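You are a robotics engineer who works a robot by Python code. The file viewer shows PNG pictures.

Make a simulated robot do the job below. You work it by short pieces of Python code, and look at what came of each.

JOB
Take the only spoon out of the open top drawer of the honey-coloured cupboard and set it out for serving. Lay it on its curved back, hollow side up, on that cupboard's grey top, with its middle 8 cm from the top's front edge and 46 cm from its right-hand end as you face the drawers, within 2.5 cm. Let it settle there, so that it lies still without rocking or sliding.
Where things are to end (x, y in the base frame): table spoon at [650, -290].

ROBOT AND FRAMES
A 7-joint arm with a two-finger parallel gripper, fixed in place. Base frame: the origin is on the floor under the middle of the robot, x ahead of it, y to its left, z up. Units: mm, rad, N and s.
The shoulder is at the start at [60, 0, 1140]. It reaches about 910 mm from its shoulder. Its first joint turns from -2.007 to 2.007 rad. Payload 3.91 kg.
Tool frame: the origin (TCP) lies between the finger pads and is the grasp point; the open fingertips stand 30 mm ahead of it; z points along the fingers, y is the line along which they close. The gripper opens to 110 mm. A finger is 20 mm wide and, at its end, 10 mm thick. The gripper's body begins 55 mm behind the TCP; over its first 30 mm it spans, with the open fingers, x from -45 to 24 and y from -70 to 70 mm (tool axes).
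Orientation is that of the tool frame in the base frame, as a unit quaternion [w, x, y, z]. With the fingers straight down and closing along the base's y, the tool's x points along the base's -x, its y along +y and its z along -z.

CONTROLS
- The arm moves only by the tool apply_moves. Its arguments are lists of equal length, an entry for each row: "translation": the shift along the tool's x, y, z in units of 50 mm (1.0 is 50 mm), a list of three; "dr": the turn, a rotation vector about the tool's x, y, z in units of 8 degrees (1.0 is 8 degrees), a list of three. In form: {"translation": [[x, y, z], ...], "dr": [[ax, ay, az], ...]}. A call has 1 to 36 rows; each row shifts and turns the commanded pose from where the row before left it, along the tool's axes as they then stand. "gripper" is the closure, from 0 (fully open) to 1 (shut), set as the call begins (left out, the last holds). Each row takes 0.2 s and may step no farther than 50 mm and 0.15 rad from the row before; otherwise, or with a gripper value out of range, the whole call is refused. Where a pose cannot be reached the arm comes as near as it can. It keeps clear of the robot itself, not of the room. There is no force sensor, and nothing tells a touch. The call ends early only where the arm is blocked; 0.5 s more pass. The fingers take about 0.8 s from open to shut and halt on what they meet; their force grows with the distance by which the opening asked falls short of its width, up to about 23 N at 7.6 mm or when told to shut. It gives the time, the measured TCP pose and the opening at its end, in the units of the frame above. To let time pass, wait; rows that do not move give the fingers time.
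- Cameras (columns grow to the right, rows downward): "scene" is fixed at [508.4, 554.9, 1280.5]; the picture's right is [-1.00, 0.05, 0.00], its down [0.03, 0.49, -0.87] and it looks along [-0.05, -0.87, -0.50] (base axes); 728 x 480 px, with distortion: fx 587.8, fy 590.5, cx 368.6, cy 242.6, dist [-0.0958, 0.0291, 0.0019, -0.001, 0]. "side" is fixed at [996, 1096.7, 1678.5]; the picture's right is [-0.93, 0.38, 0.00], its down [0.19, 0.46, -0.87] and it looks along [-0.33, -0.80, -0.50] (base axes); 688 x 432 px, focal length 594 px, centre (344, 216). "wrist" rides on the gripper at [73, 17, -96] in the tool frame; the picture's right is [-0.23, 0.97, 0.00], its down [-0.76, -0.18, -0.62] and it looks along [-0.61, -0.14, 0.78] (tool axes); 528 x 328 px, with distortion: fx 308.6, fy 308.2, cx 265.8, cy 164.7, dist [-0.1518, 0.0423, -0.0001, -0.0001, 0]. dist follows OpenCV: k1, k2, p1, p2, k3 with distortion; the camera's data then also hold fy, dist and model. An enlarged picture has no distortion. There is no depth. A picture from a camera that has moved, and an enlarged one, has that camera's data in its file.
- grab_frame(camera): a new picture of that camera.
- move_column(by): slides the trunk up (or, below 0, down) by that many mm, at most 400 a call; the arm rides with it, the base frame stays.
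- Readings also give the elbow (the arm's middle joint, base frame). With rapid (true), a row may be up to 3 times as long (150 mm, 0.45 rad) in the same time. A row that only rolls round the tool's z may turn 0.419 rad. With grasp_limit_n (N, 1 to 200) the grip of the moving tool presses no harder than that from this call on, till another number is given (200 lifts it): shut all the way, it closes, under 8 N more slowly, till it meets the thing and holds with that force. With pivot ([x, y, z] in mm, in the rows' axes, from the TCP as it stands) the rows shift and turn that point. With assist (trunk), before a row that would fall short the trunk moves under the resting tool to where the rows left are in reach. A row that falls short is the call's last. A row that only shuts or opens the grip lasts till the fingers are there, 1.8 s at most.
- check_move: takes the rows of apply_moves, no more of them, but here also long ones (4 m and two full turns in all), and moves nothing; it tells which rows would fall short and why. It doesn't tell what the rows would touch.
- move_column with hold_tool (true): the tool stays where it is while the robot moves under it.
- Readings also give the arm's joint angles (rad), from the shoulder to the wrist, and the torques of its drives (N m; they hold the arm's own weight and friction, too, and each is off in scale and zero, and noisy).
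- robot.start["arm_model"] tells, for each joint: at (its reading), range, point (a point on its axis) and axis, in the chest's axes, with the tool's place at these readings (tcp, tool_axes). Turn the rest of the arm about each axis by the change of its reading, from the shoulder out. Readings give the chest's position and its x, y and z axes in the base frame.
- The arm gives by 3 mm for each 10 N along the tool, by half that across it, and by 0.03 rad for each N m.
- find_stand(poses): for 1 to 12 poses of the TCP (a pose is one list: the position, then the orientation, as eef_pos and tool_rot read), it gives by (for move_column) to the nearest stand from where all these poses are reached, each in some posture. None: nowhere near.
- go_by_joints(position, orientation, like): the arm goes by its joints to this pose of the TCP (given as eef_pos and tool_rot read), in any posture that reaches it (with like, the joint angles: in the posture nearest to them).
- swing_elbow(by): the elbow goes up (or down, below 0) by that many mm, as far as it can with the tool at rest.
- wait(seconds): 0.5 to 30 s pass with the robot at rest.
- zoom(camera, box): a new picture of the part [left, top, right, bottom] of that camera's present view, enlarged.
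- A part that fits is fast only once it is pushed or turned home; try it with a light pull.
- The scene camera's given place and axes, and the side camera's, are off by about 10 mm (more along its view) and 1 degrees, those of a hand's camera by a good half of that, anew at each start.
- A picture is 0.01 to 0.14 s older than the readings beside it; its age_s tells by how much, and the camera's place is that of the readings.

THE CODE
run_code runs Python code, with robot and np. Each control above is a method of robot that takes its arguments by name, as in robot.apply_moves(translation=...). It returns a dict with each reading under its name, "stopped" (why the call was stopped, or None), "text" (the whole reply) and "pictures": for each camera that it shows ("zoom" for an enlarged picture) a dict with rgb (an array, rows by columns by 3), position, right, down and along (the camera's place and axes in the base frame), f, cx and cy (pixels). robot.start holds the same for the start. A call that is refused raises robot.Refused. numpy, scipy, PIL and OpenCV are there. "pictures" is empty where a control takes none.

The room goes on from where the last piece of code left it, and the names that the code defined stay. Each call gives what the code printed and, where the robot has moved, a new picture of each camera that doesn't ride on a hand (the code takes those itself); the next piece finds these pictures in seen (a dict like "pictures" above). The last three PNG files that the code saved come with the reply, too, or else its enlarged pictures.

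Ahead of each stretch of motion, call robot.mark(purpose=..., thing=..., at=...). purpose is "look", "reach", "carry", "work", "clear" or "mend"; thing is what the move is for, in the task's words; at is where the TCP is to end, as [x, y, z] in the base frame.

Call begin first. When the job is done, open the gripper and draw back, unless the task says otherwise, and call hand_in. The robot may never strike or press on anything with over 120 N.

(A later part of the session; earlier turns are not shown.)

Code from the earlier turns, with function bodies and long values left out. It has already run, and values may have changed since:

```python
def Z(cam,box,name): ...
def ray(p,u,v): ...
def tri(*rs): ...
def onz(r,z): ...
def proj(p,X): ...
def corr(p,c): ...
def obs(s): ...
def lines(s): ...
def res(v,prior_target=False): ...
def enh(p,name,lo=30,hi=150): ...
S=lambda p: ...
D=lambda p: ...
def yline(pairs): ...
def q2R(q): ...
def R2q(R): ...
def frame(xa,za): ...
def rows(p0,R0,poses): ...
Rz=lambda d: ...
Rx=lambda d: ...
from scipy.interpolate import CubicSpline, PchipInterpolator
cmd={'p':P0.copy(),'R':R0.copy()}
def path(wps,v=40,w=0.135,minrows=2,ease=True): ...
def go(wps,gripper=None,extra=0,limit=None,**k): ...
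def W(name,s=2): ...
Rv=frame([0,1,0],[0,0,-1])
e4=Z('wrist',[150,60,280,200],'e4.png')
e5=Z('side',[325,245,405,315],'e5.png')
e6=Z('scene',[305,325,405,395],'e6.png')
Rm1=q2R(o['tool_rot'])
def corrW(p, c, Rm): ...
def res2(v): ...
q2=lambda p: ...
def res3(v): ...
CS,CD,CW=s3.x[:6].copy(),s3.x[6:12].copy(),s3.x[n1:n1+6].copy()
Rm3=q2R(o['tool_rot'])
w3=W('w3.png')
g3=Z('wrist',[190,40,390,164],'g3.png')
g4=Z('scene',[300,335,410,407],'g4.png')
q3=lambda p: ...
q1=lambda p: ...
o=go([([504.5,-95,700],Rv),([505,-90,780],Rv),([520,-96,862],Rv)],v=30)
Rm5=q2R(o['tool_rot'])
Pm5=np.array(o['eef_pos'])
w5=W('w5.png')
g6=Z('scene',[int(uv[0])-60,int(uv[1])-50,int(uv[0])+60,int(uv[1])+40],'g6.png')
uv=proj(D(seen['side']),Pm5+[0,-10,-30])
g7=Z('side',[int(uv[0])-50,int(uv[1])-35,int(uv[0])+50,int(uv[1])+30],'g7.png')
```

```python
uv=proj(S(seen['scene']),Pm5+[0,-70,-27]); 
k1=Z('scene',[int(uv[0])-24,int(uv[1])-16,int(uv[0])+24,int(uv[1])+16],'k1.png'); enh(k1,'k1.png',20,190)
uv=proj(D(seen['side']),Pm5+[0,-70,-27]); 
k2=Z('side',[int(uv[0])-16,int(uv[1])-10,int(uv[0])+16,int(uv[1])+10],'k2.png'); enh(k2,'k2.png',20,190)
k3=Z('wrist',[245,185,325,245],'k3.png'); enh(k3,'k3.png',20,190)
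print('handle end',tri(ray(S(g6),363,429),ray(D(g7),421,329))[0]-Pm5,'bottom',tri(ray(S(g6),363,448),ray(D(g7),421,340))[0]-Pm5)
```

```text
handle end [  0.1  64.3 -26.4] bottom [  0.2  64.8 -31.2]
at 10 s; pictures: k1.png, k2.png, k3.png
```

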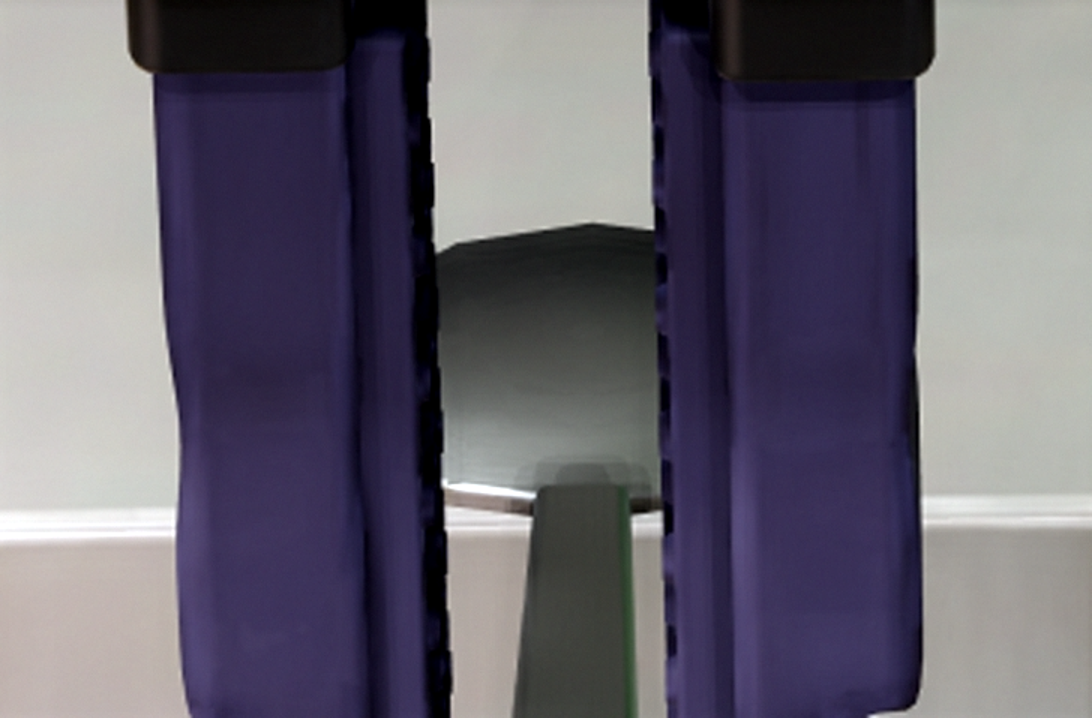

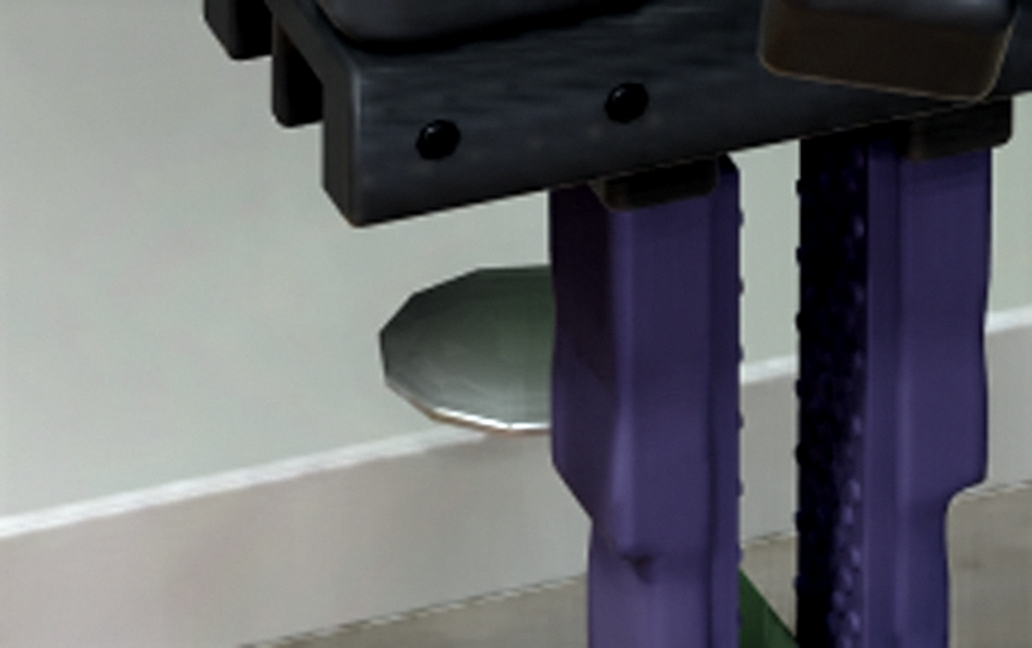

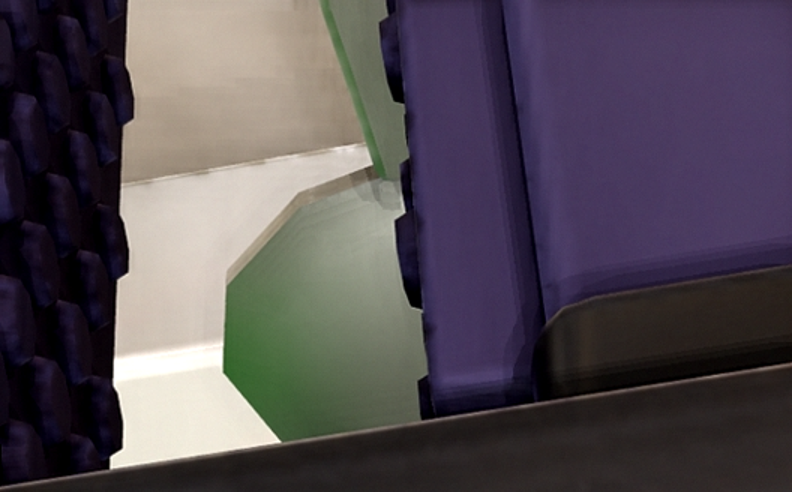

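```python
def xline(pairs):
    A_=[];b_=[]
    for o_,d in pairs:
        n=np.array([d[2],-d[1]]);n/=np.linalg.norm(n);A_.append(n);b_.append(n@o_[[1,2]])
    x=np.linalg.lstsq(np.array(A_),np.array(b_),rcond=None)[0]
    return x.round(1),(np.array(A_)@x-b_).round(1)
q5=lambda p:corrW(p,CW,Rm5)
print('top edge',xline([ray(q5(w5),750/2,419/2),ray(q5(w5),1040/2,366/2),ray(q5(k3),170/1.5,358/1.5),ray(S(k1),50/1.5,522/1.5),ray(S(k1),1000/1.5,509/1.5),ray(D(k2),100/1.5,505/1.5)]))
print('low edge',xline([ray(q5(w5),750/2,371/2),ray(q5(w5),1040/2,319/2),ray(q5(k3),170/1.5,175/1.5),ray(S(g6),100,244),ray(S(g6),600,234),ray(D(g7),100,262)]))
# the rest of the plan, reach test
Rh=Rx(-90)@Rv
poses=[([660,-228,850],Rv),([660,-228,829],Rv),([660,-195,835],Rx(-45)@Rv),([660,-170,796],Rh),([660,-180,850],Rh@Rz(-45)),([655,-200,860],Rh@Rz(-110)),([650,-222,810],Rh@Rz(-180)),([650,-160,830],Rh@Rz(-180))]
print(robot.check_move(**rows(cmd['p'],cmd['R'],poses))['text'])
```

```text
top edge (array([-222.1,  790.4]), array([ 0.3, -1.2,  0.7, -0.3, -0.1,  0.5]))
low edge (array([-219.1,  768.1]), array([ 0.6, -1.3,  0.6, -0.1, -0.4,  0.7]))
every row is in reach
at 10 s; pictures: scene, side
```

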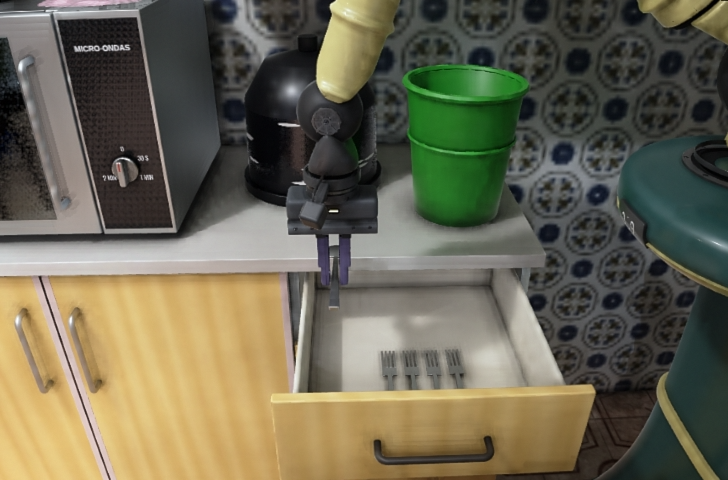

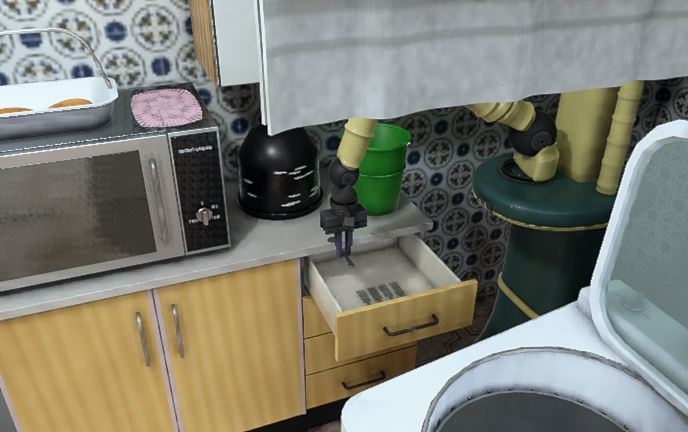

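```python
robot.mark(purpose='carry',thing='table spoon',at=[660,-229,829])
o=go([([600,-175,868],Rv),([659,-228,846],Rv)],v=38)
Rm6=q2R(o['tool_rot']);Pm6=np.array(o['eef_pos'])
w6=W('w6.png')
uv=proj(S(seen['scene']),Pm6+[0,-10,-30]); print(uv)
g8=Z('scene',[int(uv[0])-60,int(uv[1])-40,int(uv[0])+60,int(uv[1])+40],'g8.png')
uv=proj(D(seen['side']),Pm6+[0,-10,-30]); print(uv)
g9=Z('side',[int(uv[0])-50,int(uv[1])-30,int(uv[0])+50,int(uv[1])+33],'g9.png')
```

```text
7 rows; stopped: None | pos [657.4, -227.6, 849.0] err [-1.6  0.4  3. ] rot err [-0.001 -0.001  0.   ] w 12.8
 q [0.417, 1.248, 0.12, 1.037, -0.15, 0.864, 1.29] tq [-0.02, -24.98, 2.5, -3.5, 0.37, -0.07, -0.08] elbow [409.3, -148.8, 1226.3] chest [0.4, 0.1, 1140.0]
[248.7398658  238.56037248]
[277.14047062 242.16362388]
at 12 s; pictures: scene, side, w6.png, g8.png, g9.png
```

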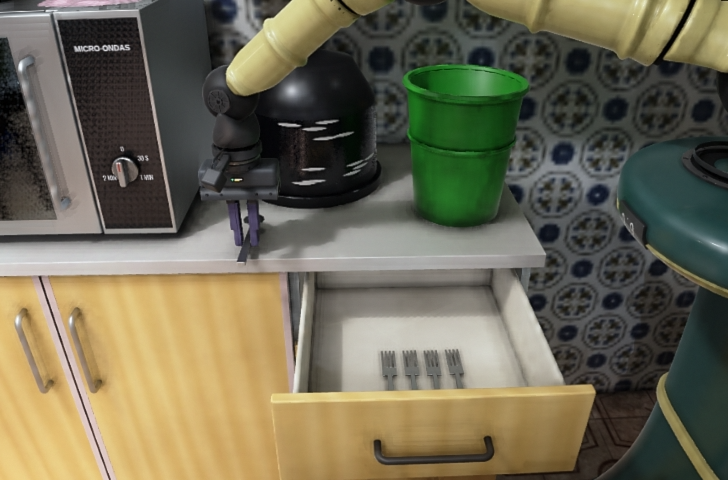

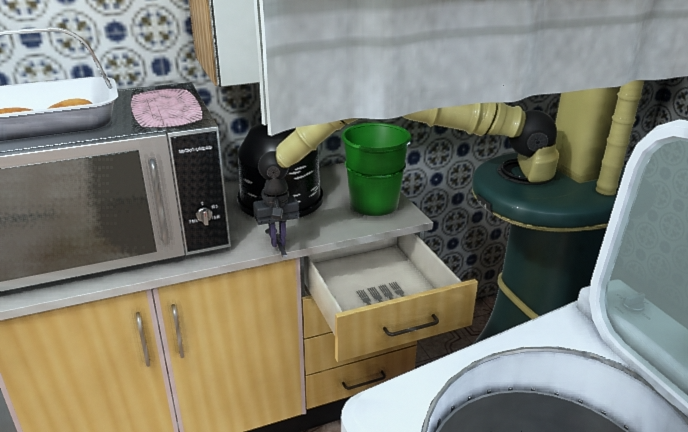

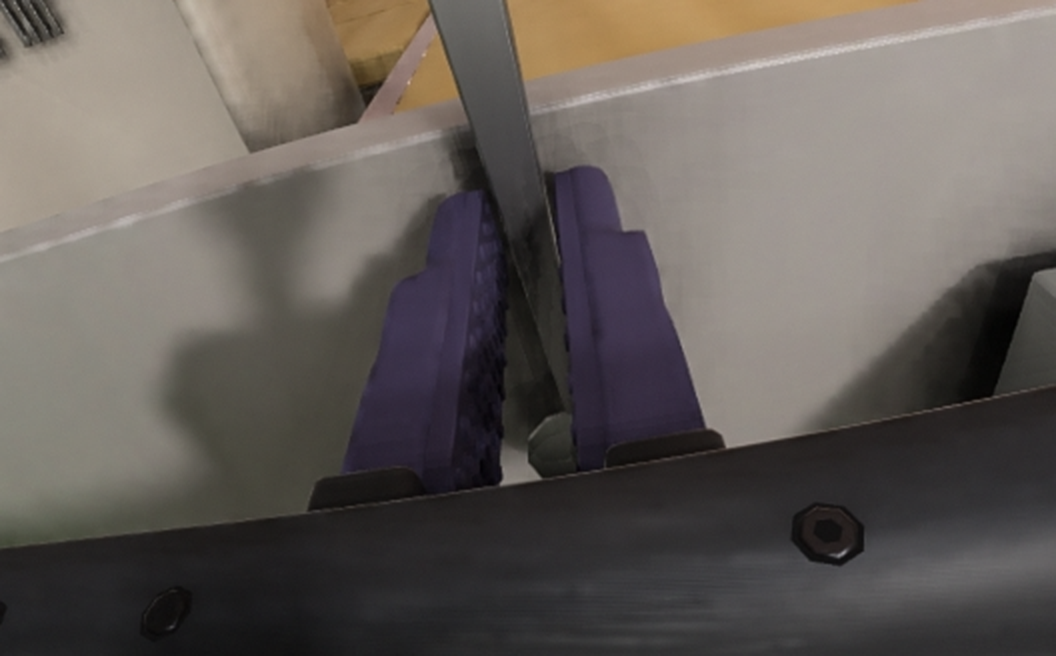

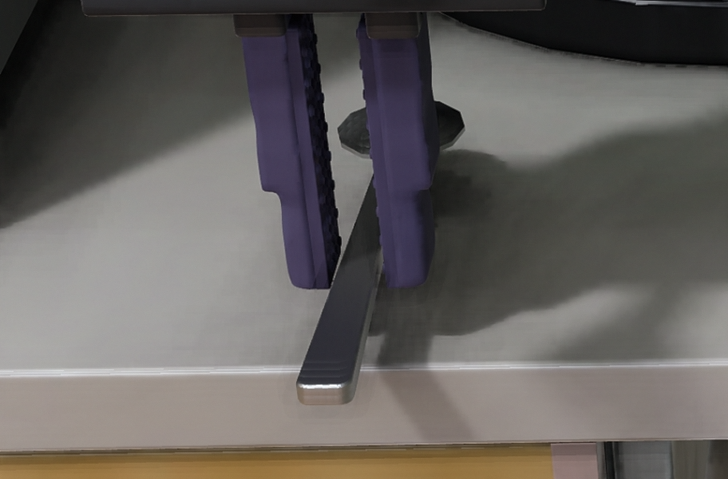

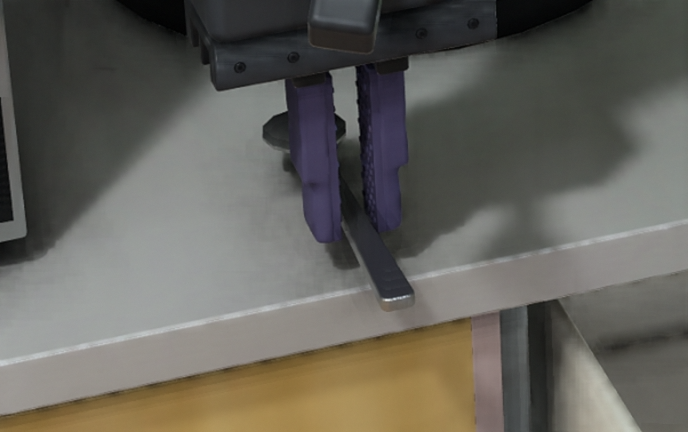

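```python
q6=lambda p:corrW(p,CW,Rm6)
print('top edge',xline([ray(q6(w6),400/2,144/2),ray(q6(w6),600/2,97/2),ray(q6(w6),850/2,46/2),ray(S(g8),100,372),ray(S(g8),600,364),ray(D(g9),100,339),ray(D(g9),550,249)]))
print('low edge',xline([ray(q6(w6),420/2,110/2),ray(q6(w6),600/2,64/2),ray(q6(w6),850/2,12/2),ray(S(g8),100,450),ray(S(g8),600,441),ray(D(g9),100,394),ray(D(g9),450,321)]))
print('handle end',tri(ray(S(g8),325,386),ray(D(g9),398,299))[0]-Pm6)
print('tips scene/side',tri(ray(S(g8),329,288),ray(D(g9),340,239))[0]-Pm6, 'scene/wrist',tri(ray(S(g8),329,288),ray(q6(w6),555/2,174/2))[0]-Pm6)
print('tip px scene',proj(S(g8),Pm6+Rm6@[10.4,7.4,29.6]),'side',proj(D(g9),Pm6+Rm6@[10.4,7.4,29.6]))
```

```text
top edge (array([-212.9,  796.5]), array([ 0.2, -0.1, -0.1,  0.2,  0.3, -0.9,  0.4]))
low edge (array([-212.5,  772.5]), array([-0.3,  0.1,  0.3, -0.1, -0.1, -0.1,  0.3]))
handle end [  0.6  64.6 -27.1]
tips scene/side [  8.   10.4 -31.2] scene/wrist [  7.9   7.7 -32.6]
tip px scene [330.51251772 282.29965117] side [341.11071242 235.43428036]
at 12 s; pictures: none, as the robot has not moved
```

```python
robot.mark(purpose='carry',thing='table spoon',at=[659,-231,828])
o=go([([660,-231,827],Rv)],v=9,extra=1)
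Rm7=q2R(o['tool_rot']);Pm7=np.array(o['eef_pos'])
w7=W('w7.png')
g10=Z('scene',[190,205,310,285],'g10.png')
```

```text
5 rows; stopped: None | pos [660.7, -231.0, 829.0] err [0.7 0.  2. ] rot err [-0.003 -0.003  0.   ] w 12.8
 q [0.419, 1.293, 0.115, 0.997, -0.148, 0.857, 1.281] tq [0.23, -23.49, 1.97, -3.07, 0.25, -0.04, -0.1] elbow [412.6, -152.0, 1211.3] chest [0.2, 0.1, 1140.1]
at 13 s; pictures: scene, side, w7.png, g10.png
```

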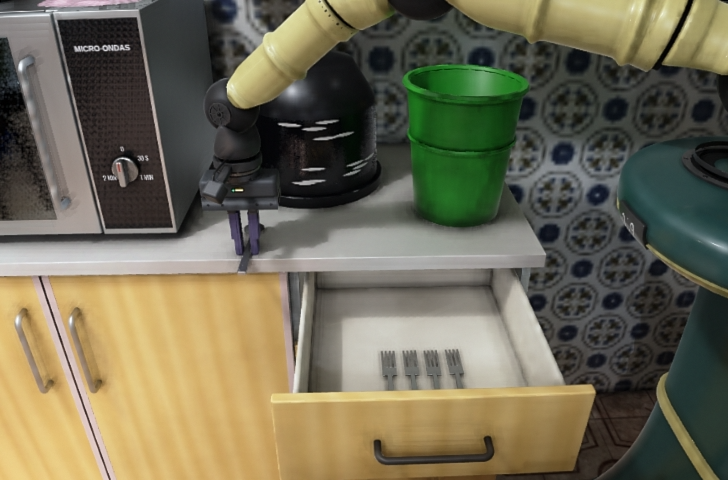

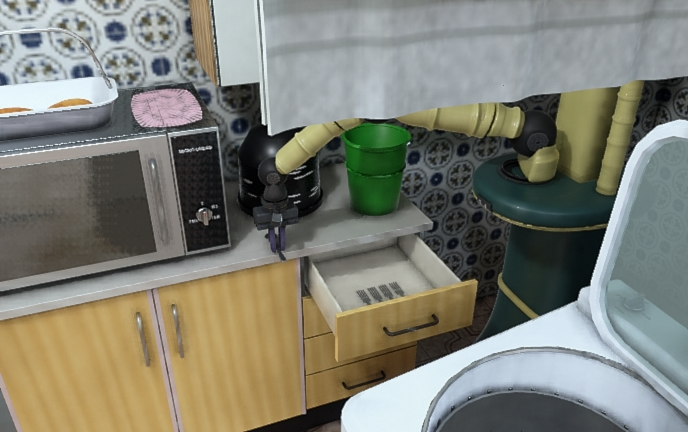

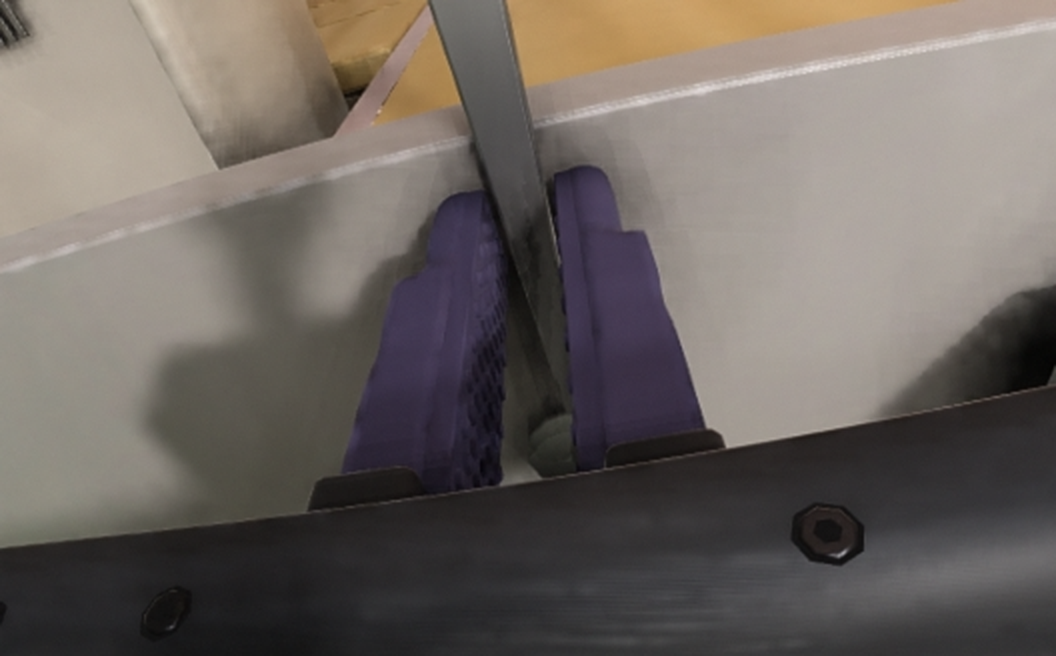

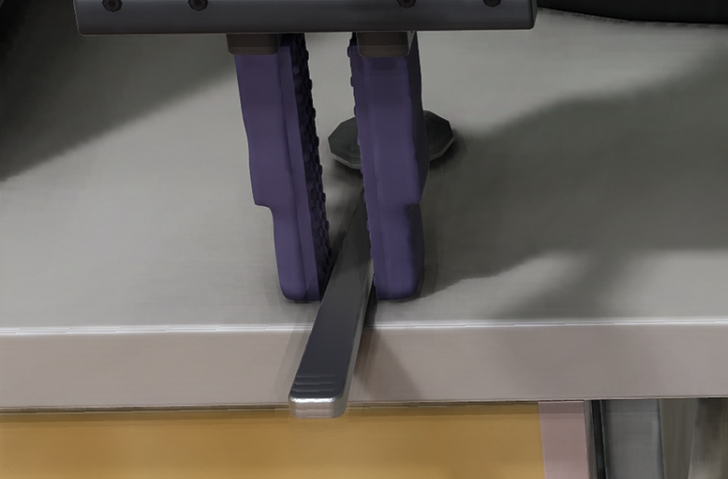

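```python
def tipose(y,z,th,x=660.5):
    R=Rx(-th)@Rv; return (np.array([x,y,z])-30*R[:,2],R)
robot.mark(purpose='reach',thing='table spoon',at=[660.5,-171,796])
r,poses=path([tipose(-226,810,10),tipose(-211,816,35),tipose(-198,809,65),tipose(-196,797,90)],v=25)
r['translation'].insert(0,[0,0,0]); r['dr'].insert(0,[0,0,0])
print(robot.check_move(**r)['text'])
o=robot.apply_moves(gripper=1-40/110,**r); cmd['p'],cmd['R']=np.array(poses[-1][0]),poses[-1][1]
print(o['text'],cmd['p'])
Rm8=q2R(o['tool_rot']);Pm8=np.array(o['eef_pos'])
w8=W('w8.png')
g11=Z('scene',[180,205,310,305],'g11.png')
g12=Z('side',[235,215,335,285],'g12.png')
```

```text
every row is in reach
time: 17.1
eef_pos: [661.0, -165.0, 797.4]
tool_rot: [0.501, 0.499, 0.5, -0.5]
gripper_width: 40.1
joint angles: [-0.305, 1.929, -0.894, 0.599, -0.56, 1.346, 2.26]
joint torques: [0.11, -23.48, -5.1, -0.39, -0.55, 0.56, -0.06]
elbow: [406.8, 79.0, 982.3]
joints allow a turn about the tool's z of: [0.698, -5.411]
trunk travel left (down, up): [-725.0, 265.0]
chest position: [0.6, 0.5, 1138.3]
chest axes: [[1.0, -0.0001, -0.0001], [0.0001, 1.0, -0.0001], [0.0001, 0.0001, 1.0]] [ 660.5 -166.   797. ]
at 17 s; pictures: scene, side, w8.png, g11.png, g12.png
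```

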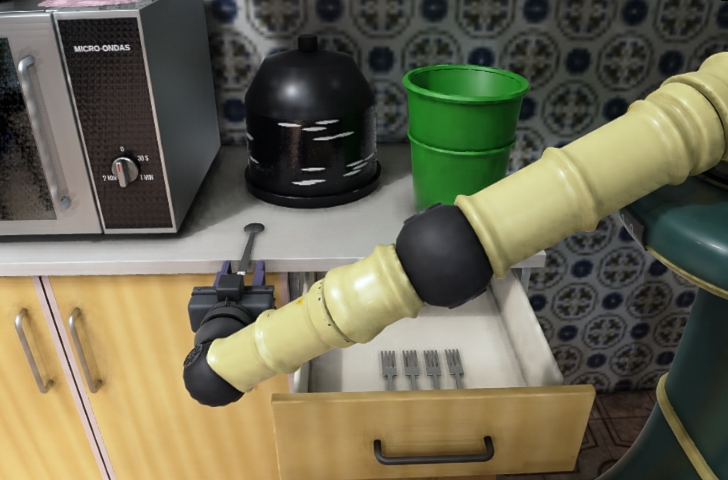

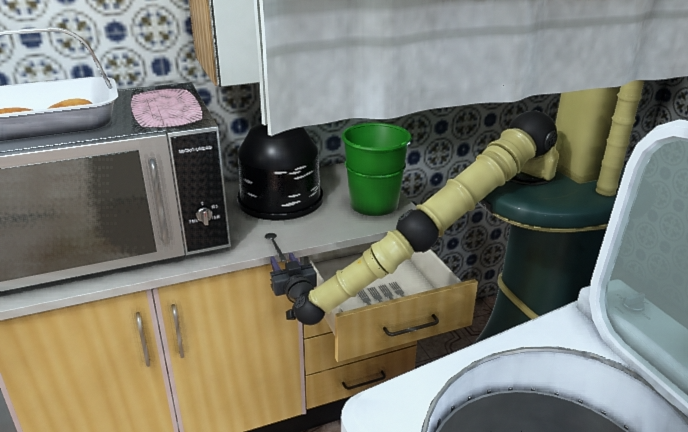

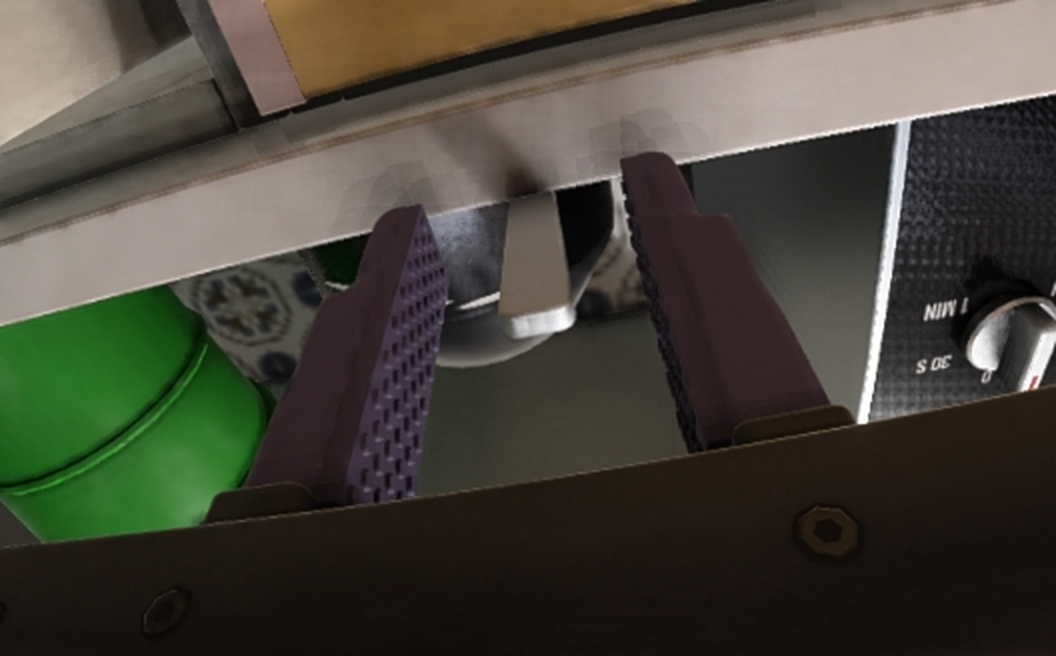

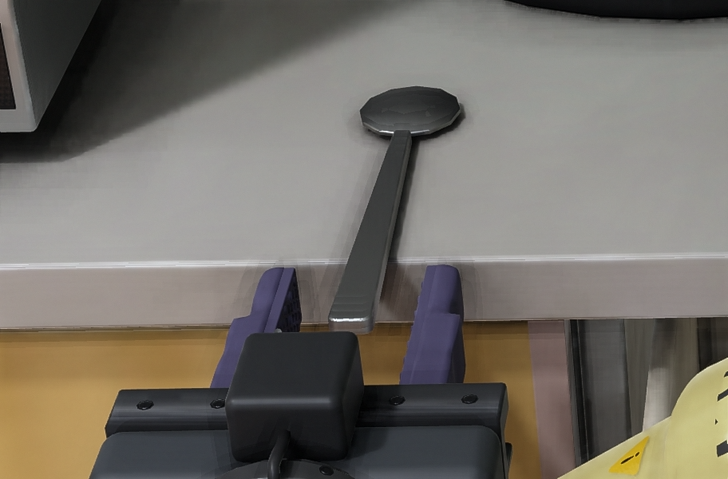

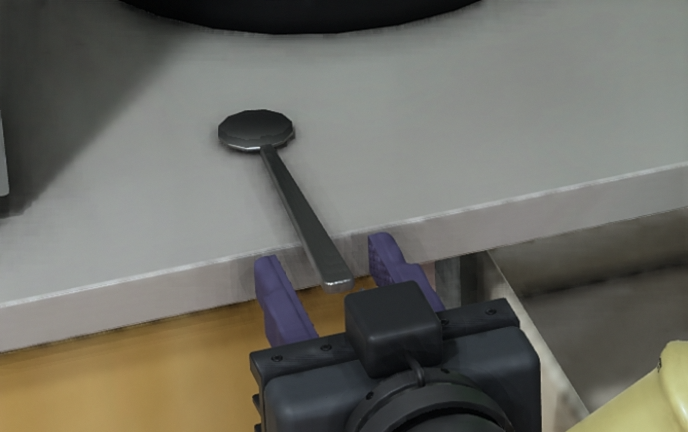

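```python
q8=lambda p:corrW(p,CW,Rm8)
print('end bottom',tri(ray(S(g11),351,332),ray(D(g12),339,292),ray(q8(w8),540/2,314/2)))
print('end top',tri(ray(S(g11),351,319),ray(D(g12),338,283),ray(q8(w8),543/2,335/2)))
print('top edge',xline([ray(q8(w8),470/2,207/2),ray(q8(w8),590/2,181/2),ray(q8(w8),800/2,139/2),ray(S(g11),100,266),ray(S(g11),600,258),ray(D(g12),100,285),ray(D(g12),550,193),ray(q6(w6),600/2,97/2)]))
print('tipL top',tri(ray(S(g11),294,269),ray(D(g12),274,256))[0],'expected',Pm8+Rm8@[-10,21,29.6])
print('bowl',[onz(ray(S(g11),*uv),799.5) for uv in [(360,111),(461,109),(415,87),(402,132)]],[onz(ray(D(g12),*uv),799.5) for uv in [(218,131),(295,130)]])
print('pot rim',[onz(ray(D(g12),*uv),797) for uv in [(122,0),(200,25),(300,34),(400,25),(480,0)]])
```

```text
end bottom (array([ 660.1, -163.9,  800.8]), [0.9, 0.5, 0.6])
end top (array([ 659.9, -164. ,  805.4]), [1.1, 1.0, 0.5])
top edge (array([-209. ,  799.2]), array([-0.6, -0.7, -0.9,  0.7,  0.9,  0.6,  1.2, -3. ]))
tipL top [ 680.7 -192.6  806.1] expected [ 682.05913788 -194.53788172  807.45913788]
bowl [array([ 677.2, -307.2,  799.5]), array([ 641.9, -307.5,  799.5]), array([ 660.2, -324.3,  799.5]), array([ 660.5, -291.6,  799.5])] [array([ 673.8, -311.1,  799.5]), array([ 640.8, -299.2,  799.5])]
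pot rim [array([ 684.5, -450.5,  797. ]), array([ 655.4, -412.9,  797. ]), array([ 613. , -387.1,  797. ]), array([ 565.7, -378. ,  797. ]), array([ 521.9, -387.2,  797. ])]
at 17 s; pictures: none, as the robot has not moved
```

```python
robot.mark(purpose='reach',thing='table spoon',at=[660,-172,798])
o=go([([660,-173,797.8],Rh)],minrows=2)
o=robot.apply_moves(translation=[[0,0,0]],dr=[[0,0,0]],gripper=1.0)
print(o['text'])
Rm9=q2R(o['tool_rot']);Pm9=np.array(o['eef_pos'])
w9=W('w9.png')
g13=Z('scene',[180,205,310,305],'g13.png')
g14=Z('side',[235,215,335,285],'g14.png')
```

```text
2 rows; stopped: None | pos [660.3, -173.3, 797.2] err [ 0.3 -0.3 -0.6] rot err [-0.001  0.001 -0.001] w 40.1
 q [-0.297, 1.927, -0.897, 0.609, -0.562, 1.33, 2.264] tq [0.18, -22.72, -5.28, -0.7, -0.51, 0.55, -0.14] elbow [410.7, 74.6, 978.2] chest [0.5, 0.4, 1138.2]
time: 18.6
eef_pos: [659.4, -172.2, 798.6]
tool_rot: [-0.5, -0.499, -0.5, 0.501]
gripper_width: 13.4
joint angles: [-0.3, 1.925, -0.897, 0.616, -0.562, 1.326, 2.265]
joint torques: [0.17, -23.2, -5.2, -0.76, -0.52, 0.65, -0.13]
elbow: [409.0, 76.5, 981.9]
joints allow a turn about the tool's z of: [0.698, -5.411]
trunk travel left (down, up): [-725.0, 265.0]
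chest position: [0.6, 0.4, 1138.2]
chest axes: [[1.0, -0.0003, -0.0002], [0.0003, 1.0, -0.0001], [0.0002, 0.0001, 1.0]]
at 19 s; pictures: scene, side, w9.png, g13.png, g14.png
```

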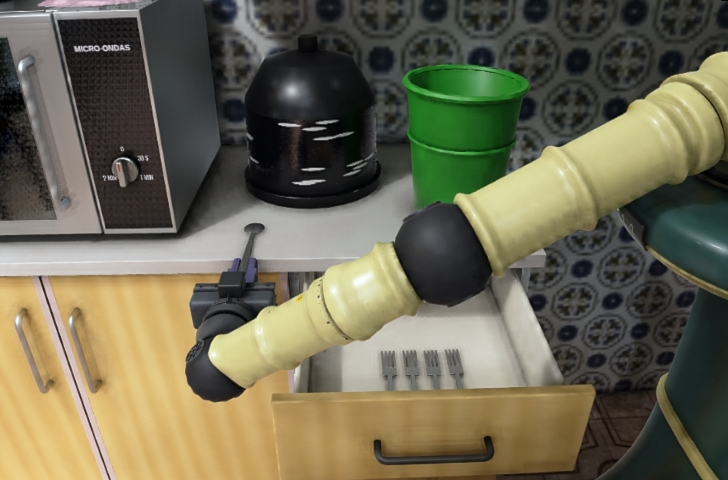

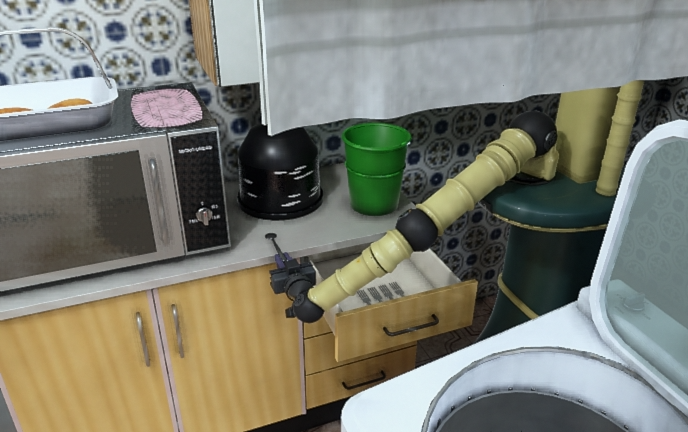

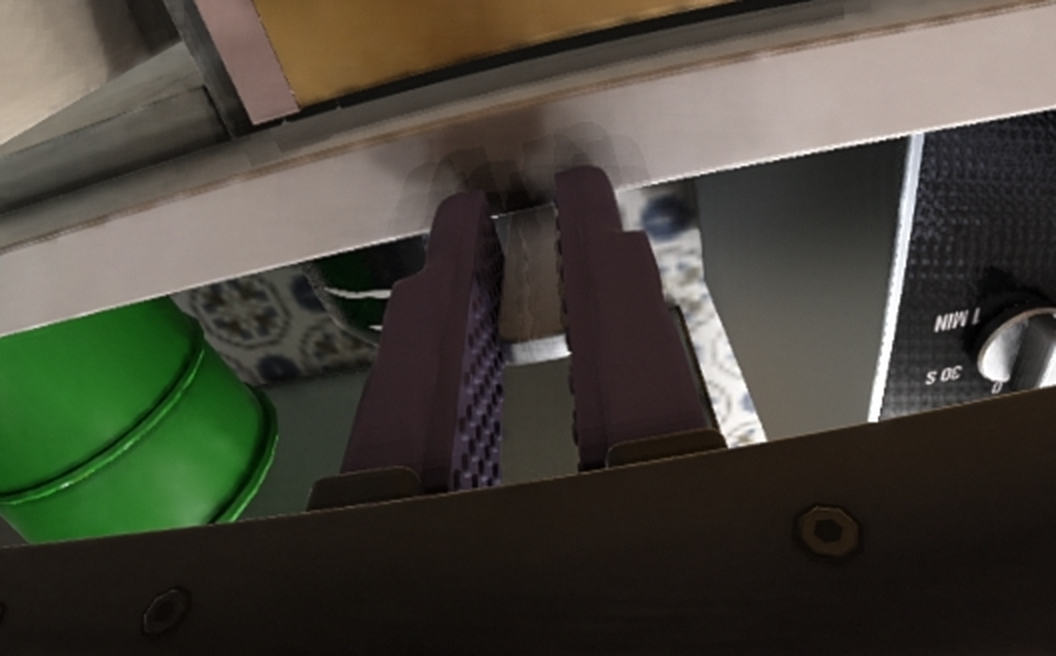

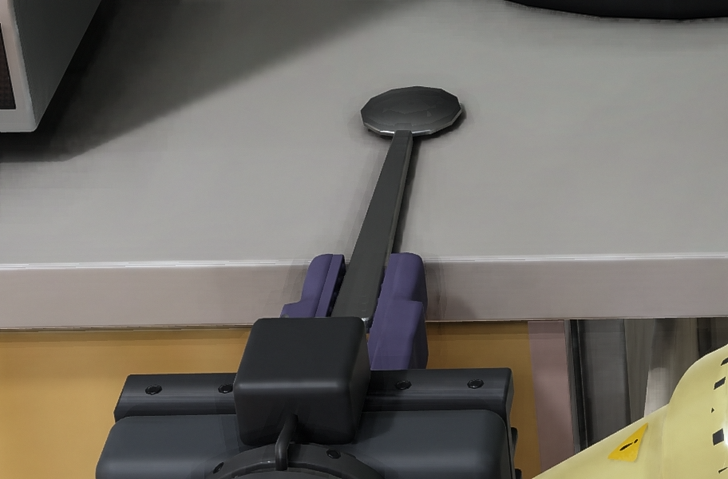

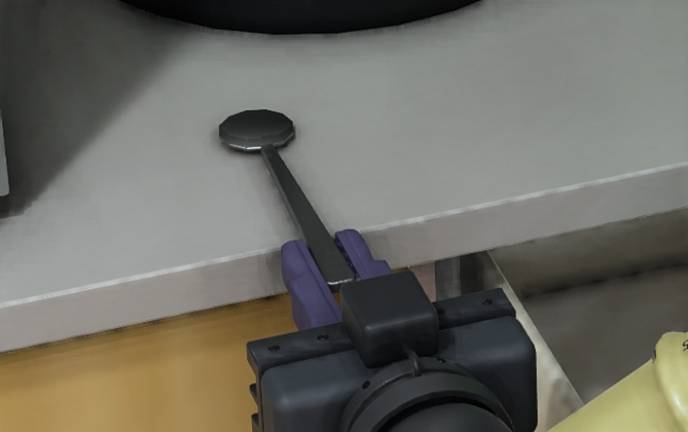

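```python
robot.mark(purpose='carry',thing='table spoon',at=[650,-220,809])
Rf=Rh@Rz(-180)
poses=[([660,-173,808],Rh),([660,-174,828],Rh)]
wt=np.array([.5,.85]+[1]*8+[.85,.5]); u=np.cumsum(wt)/wt.sum()
zf=PchipInterpolator([0,.2,.55,1],[828,850,850,826])
for s in u: poses.append(([660-10*s,-174-46*s,float(zf(s))],Rh@Rz(-180*s)))
r=rows(cmd['p'],cmd['R'],poses)
print(robot.check_move(**r)['text'], np.abs(r['dr']).max()*np.radians(8))
try:
    o=robot.apply_moves(**r); cmd['p'],cmd['R']=np.array(poses[-1][0]),poses[-1][1]
    print(o['text'])
    Rm10=q2R(o['tool_rot']);Pm10=np.array(o['eef_pos'])
    w10=W('w10.png')
    g15=Z('scene',[195,185,315,275],'g15.png')
    g16=Z('side',[230,205,320,262],'g16.png')
except robot.Refused as e: print('refused',e)
```

```text
every row is in reach 0.2936067900551211
refused row 4 steps farther than a row can; nothing moved
at 19 s; pictures: scene, side
```

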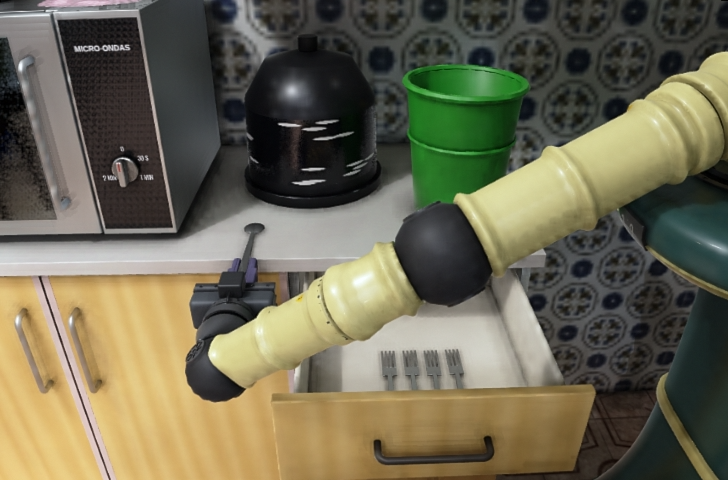

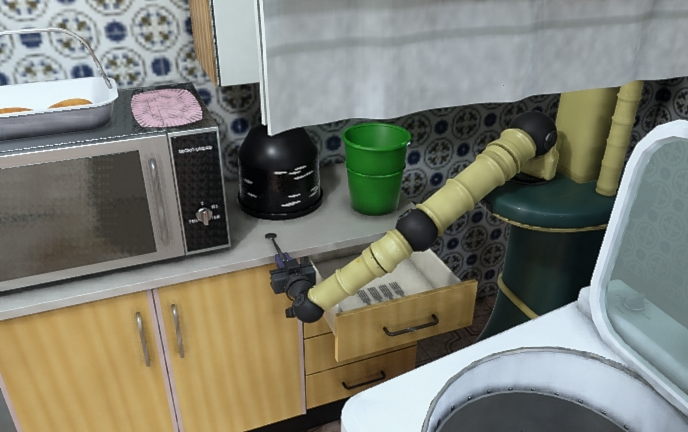

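```python
poses=[([660,-173,808],Rh),([660,-174,826],Rh@Rz(-4))]
wt=np.array([1]*21+[.5]); u=np.cumsum(wt)/wt.sum()
zf=PchipInterpolator([0,.15,.6,1],[826,848,848,826])
for s in u: poses.append(([660-10*s,-174-46*s,float(zf(s))],Rh@Rz(-4-176*s)))
r=rows(cmd['p'],cmd['R'],poses)
print(robot.check_move(**r)['text'], np.abs(r['dr']).max()*np.radians(8))
robot.mark(purpose='carry',thing='table spoon',at=[650,-220,809])
o=robot.apply_moves(**r); cmd['p'],cmd['R']=np.array(poses[-1][0]),poses[-1][1]
print(o['text'])
Rm10=q2R(o['tool_rot']);Pm10=np.array(o['eef_pos'])
w10=W('w10.png')
g15=Z('scene',[195,185,315,275],'g15.png')
g16=Z('side',[230,205,320,262],'g16.png')
```

```text
every row is in reach 0.1428734643493037
time: 23.9
eef_pos: [650.3, -219.3, 826.3]
tool_rot: [-0.5, -0.5, 0.5, -0.5]
gripper_width: 13.4
joint angles: [-0.187, 1.731, -0.52, 0.862, -1.054, 1.299, -0.67]
joint torques: [0.33, -24.15, -4.34, -1.69, -0.26, 0.91, -0.16]
elbow: [434.2, 51.6, 1042.7]
joints allow a turn about the tool's z of: [4.014, -2.269]
trunk travel left (down, up): [-725.0, 265.0]
chest position: [0.3, 1.0, 1139.7]
chest axes: [[1.0, -0.0004, -0.0002], [0.0004, 1.0, -0.0001], [0.0002, 0.0001, 1.0]]
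at 24 s; pictures: scene, side, w10.png, g15.png, g16.png
```

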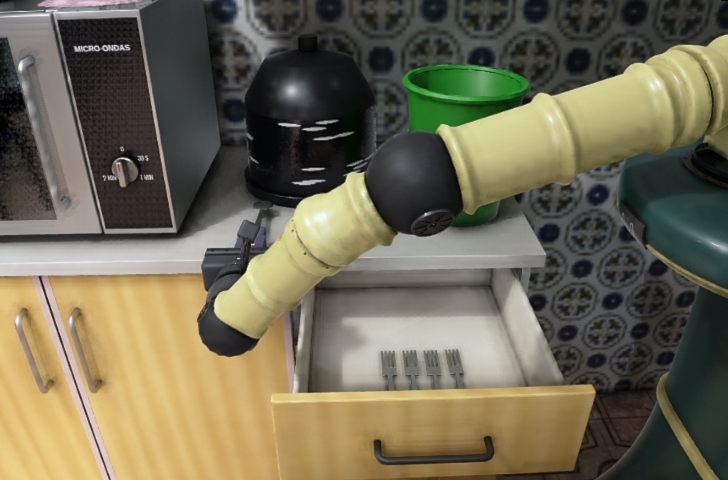

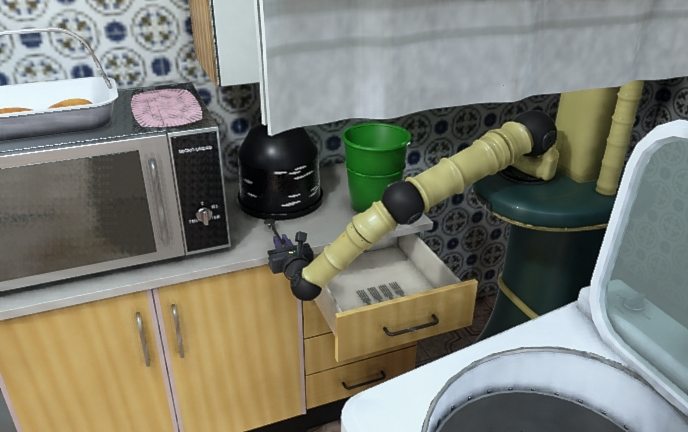

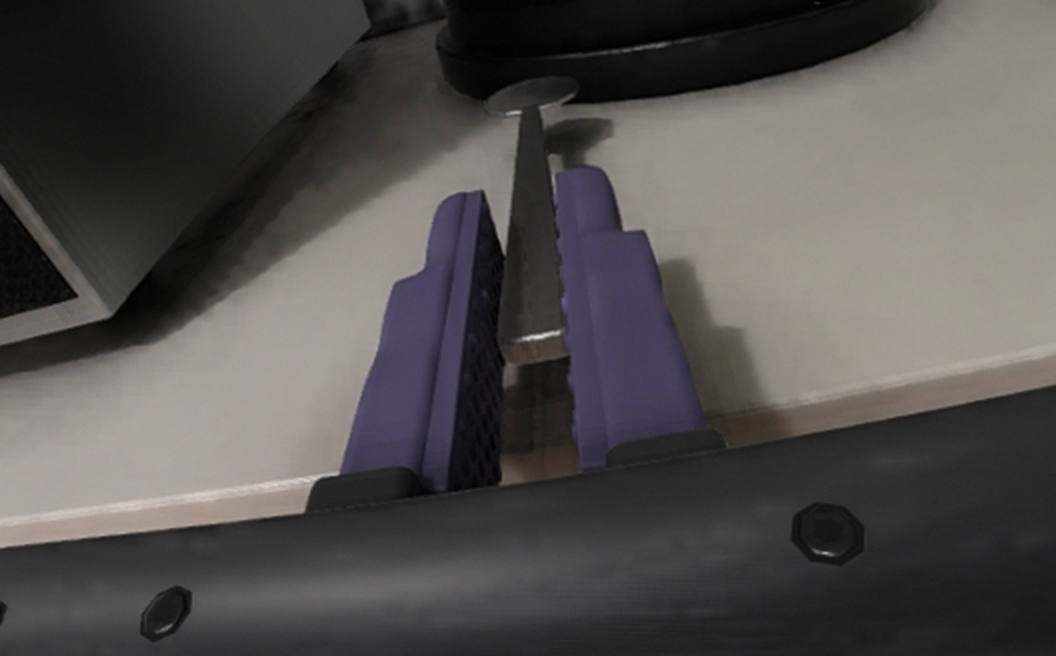

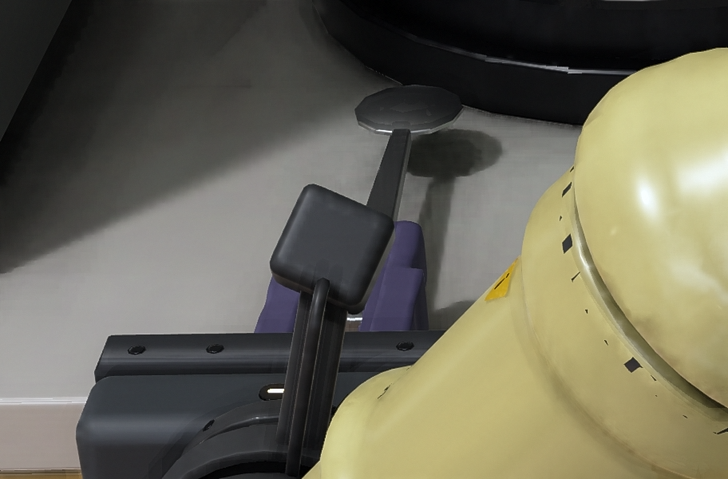

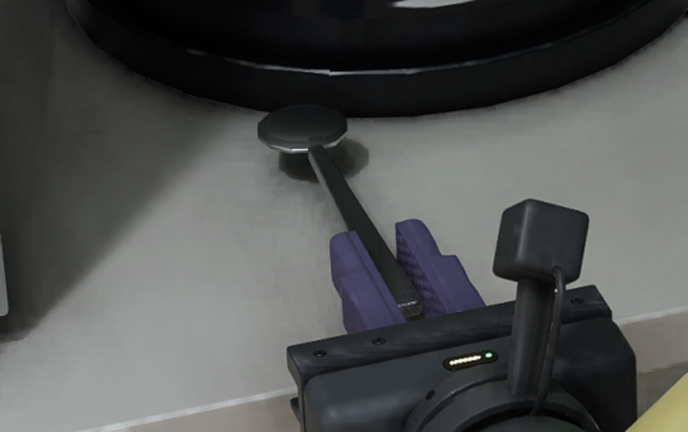

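```python
m1=Z('wrist',[230,25,302,70],'m1.png'); enh(m1,'m1.png',10,150)
m2=Z('scene',[244,192,284,219],'m2.png'); enh(m2,'m2.png',10,150)
m3=Z('side',[254,212,286,232],'m3.png'); enh(m3,'m3.png',10,150)
```

```text
at 24 s; pictures: m1.png, m2.png, m3.png
```

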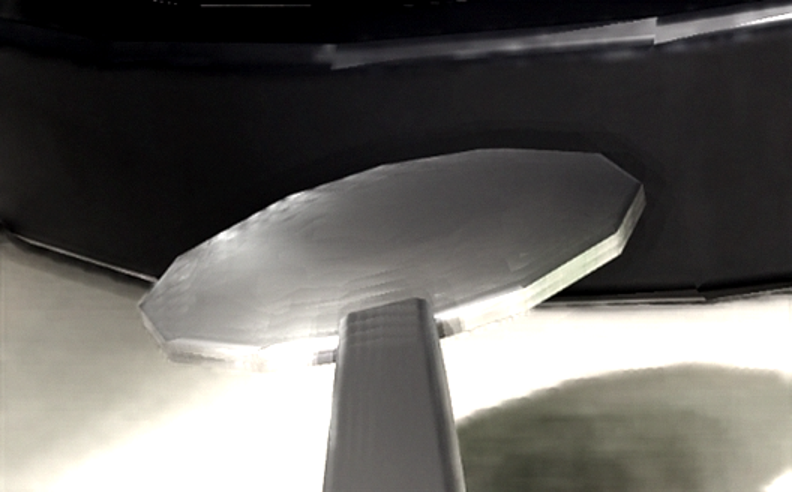

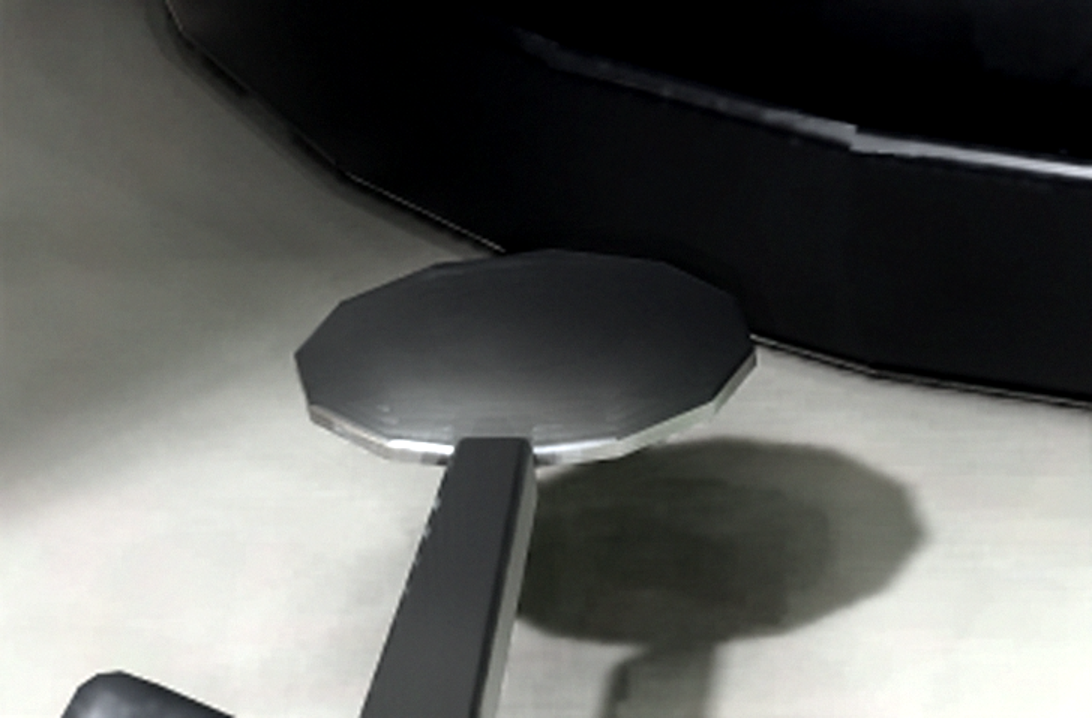

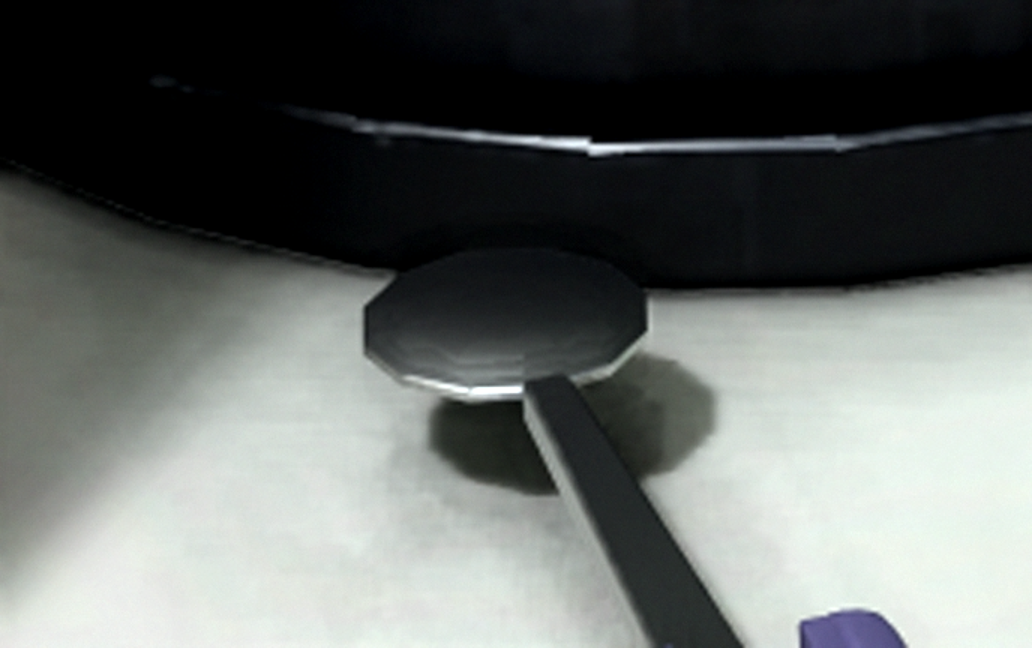

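```python
robot.mark(purpose='mend',thing='table spoon',at=[650,-220,842])
cp=S(seen['scene'])['position']; d=cp-np.array([650,0,842]); rho=np.degrees(np.arctan2(d[2],d[0])); print(rho)
o=go([([650,-220,838],Rf@Rz(25)),([650,-220,842],Rf@Rz(rho))],w=0.14)
Rm11=q2R(o['tool_rot']);Pm11=np.array(o['eef_pos'])
Bc=Pm11+Rm11@[-4,0,135]
uv=proj(S(seen['scene']),Bc); print(uv)
n1_=Z('scene',[int(uv[0])-27,int(uv[1])-15,int(uv[0])+27,int(uv[1])+21],'n1.png'); enh(n1_,'n1.png',5,150)
uv=proj(D(seen['side']),Bc); print(uv)
n2_=Z('side',[int(uv[0])-20,int(uv[1])-11,int(uv[0])+20,int(uv[1])+14],'n2.png'); enh(n2_,'n2.png',5,150)
n3_=Z('wrist',[230,25,302,70],'n3.png'); enh(n3_,'n3.png',10,170)
```

```text
108.63902206213966
15 rows; stopped: None | pos [650.7, -218.0, 841.7] err [ 0.7  2.  -0.3] rot err [ 0.     0.002 -0.003] w 13.4
 q [-0.276, 1.737, -0.717, 0.925, -0.846, 1.192, 1.166] tq [0.23, -24.27, -6.32, -1.06, -0.36, 0.87, -0.15] elbow [430.9, 78.5, 1048.6] chest [-0.3, -0.2, 1137.9]
[258.59939221 192.49356404]
[266.51476772 214.77383869]
at 27 s; pictures: scene, side, n1.png, n2.png, n3.png
```

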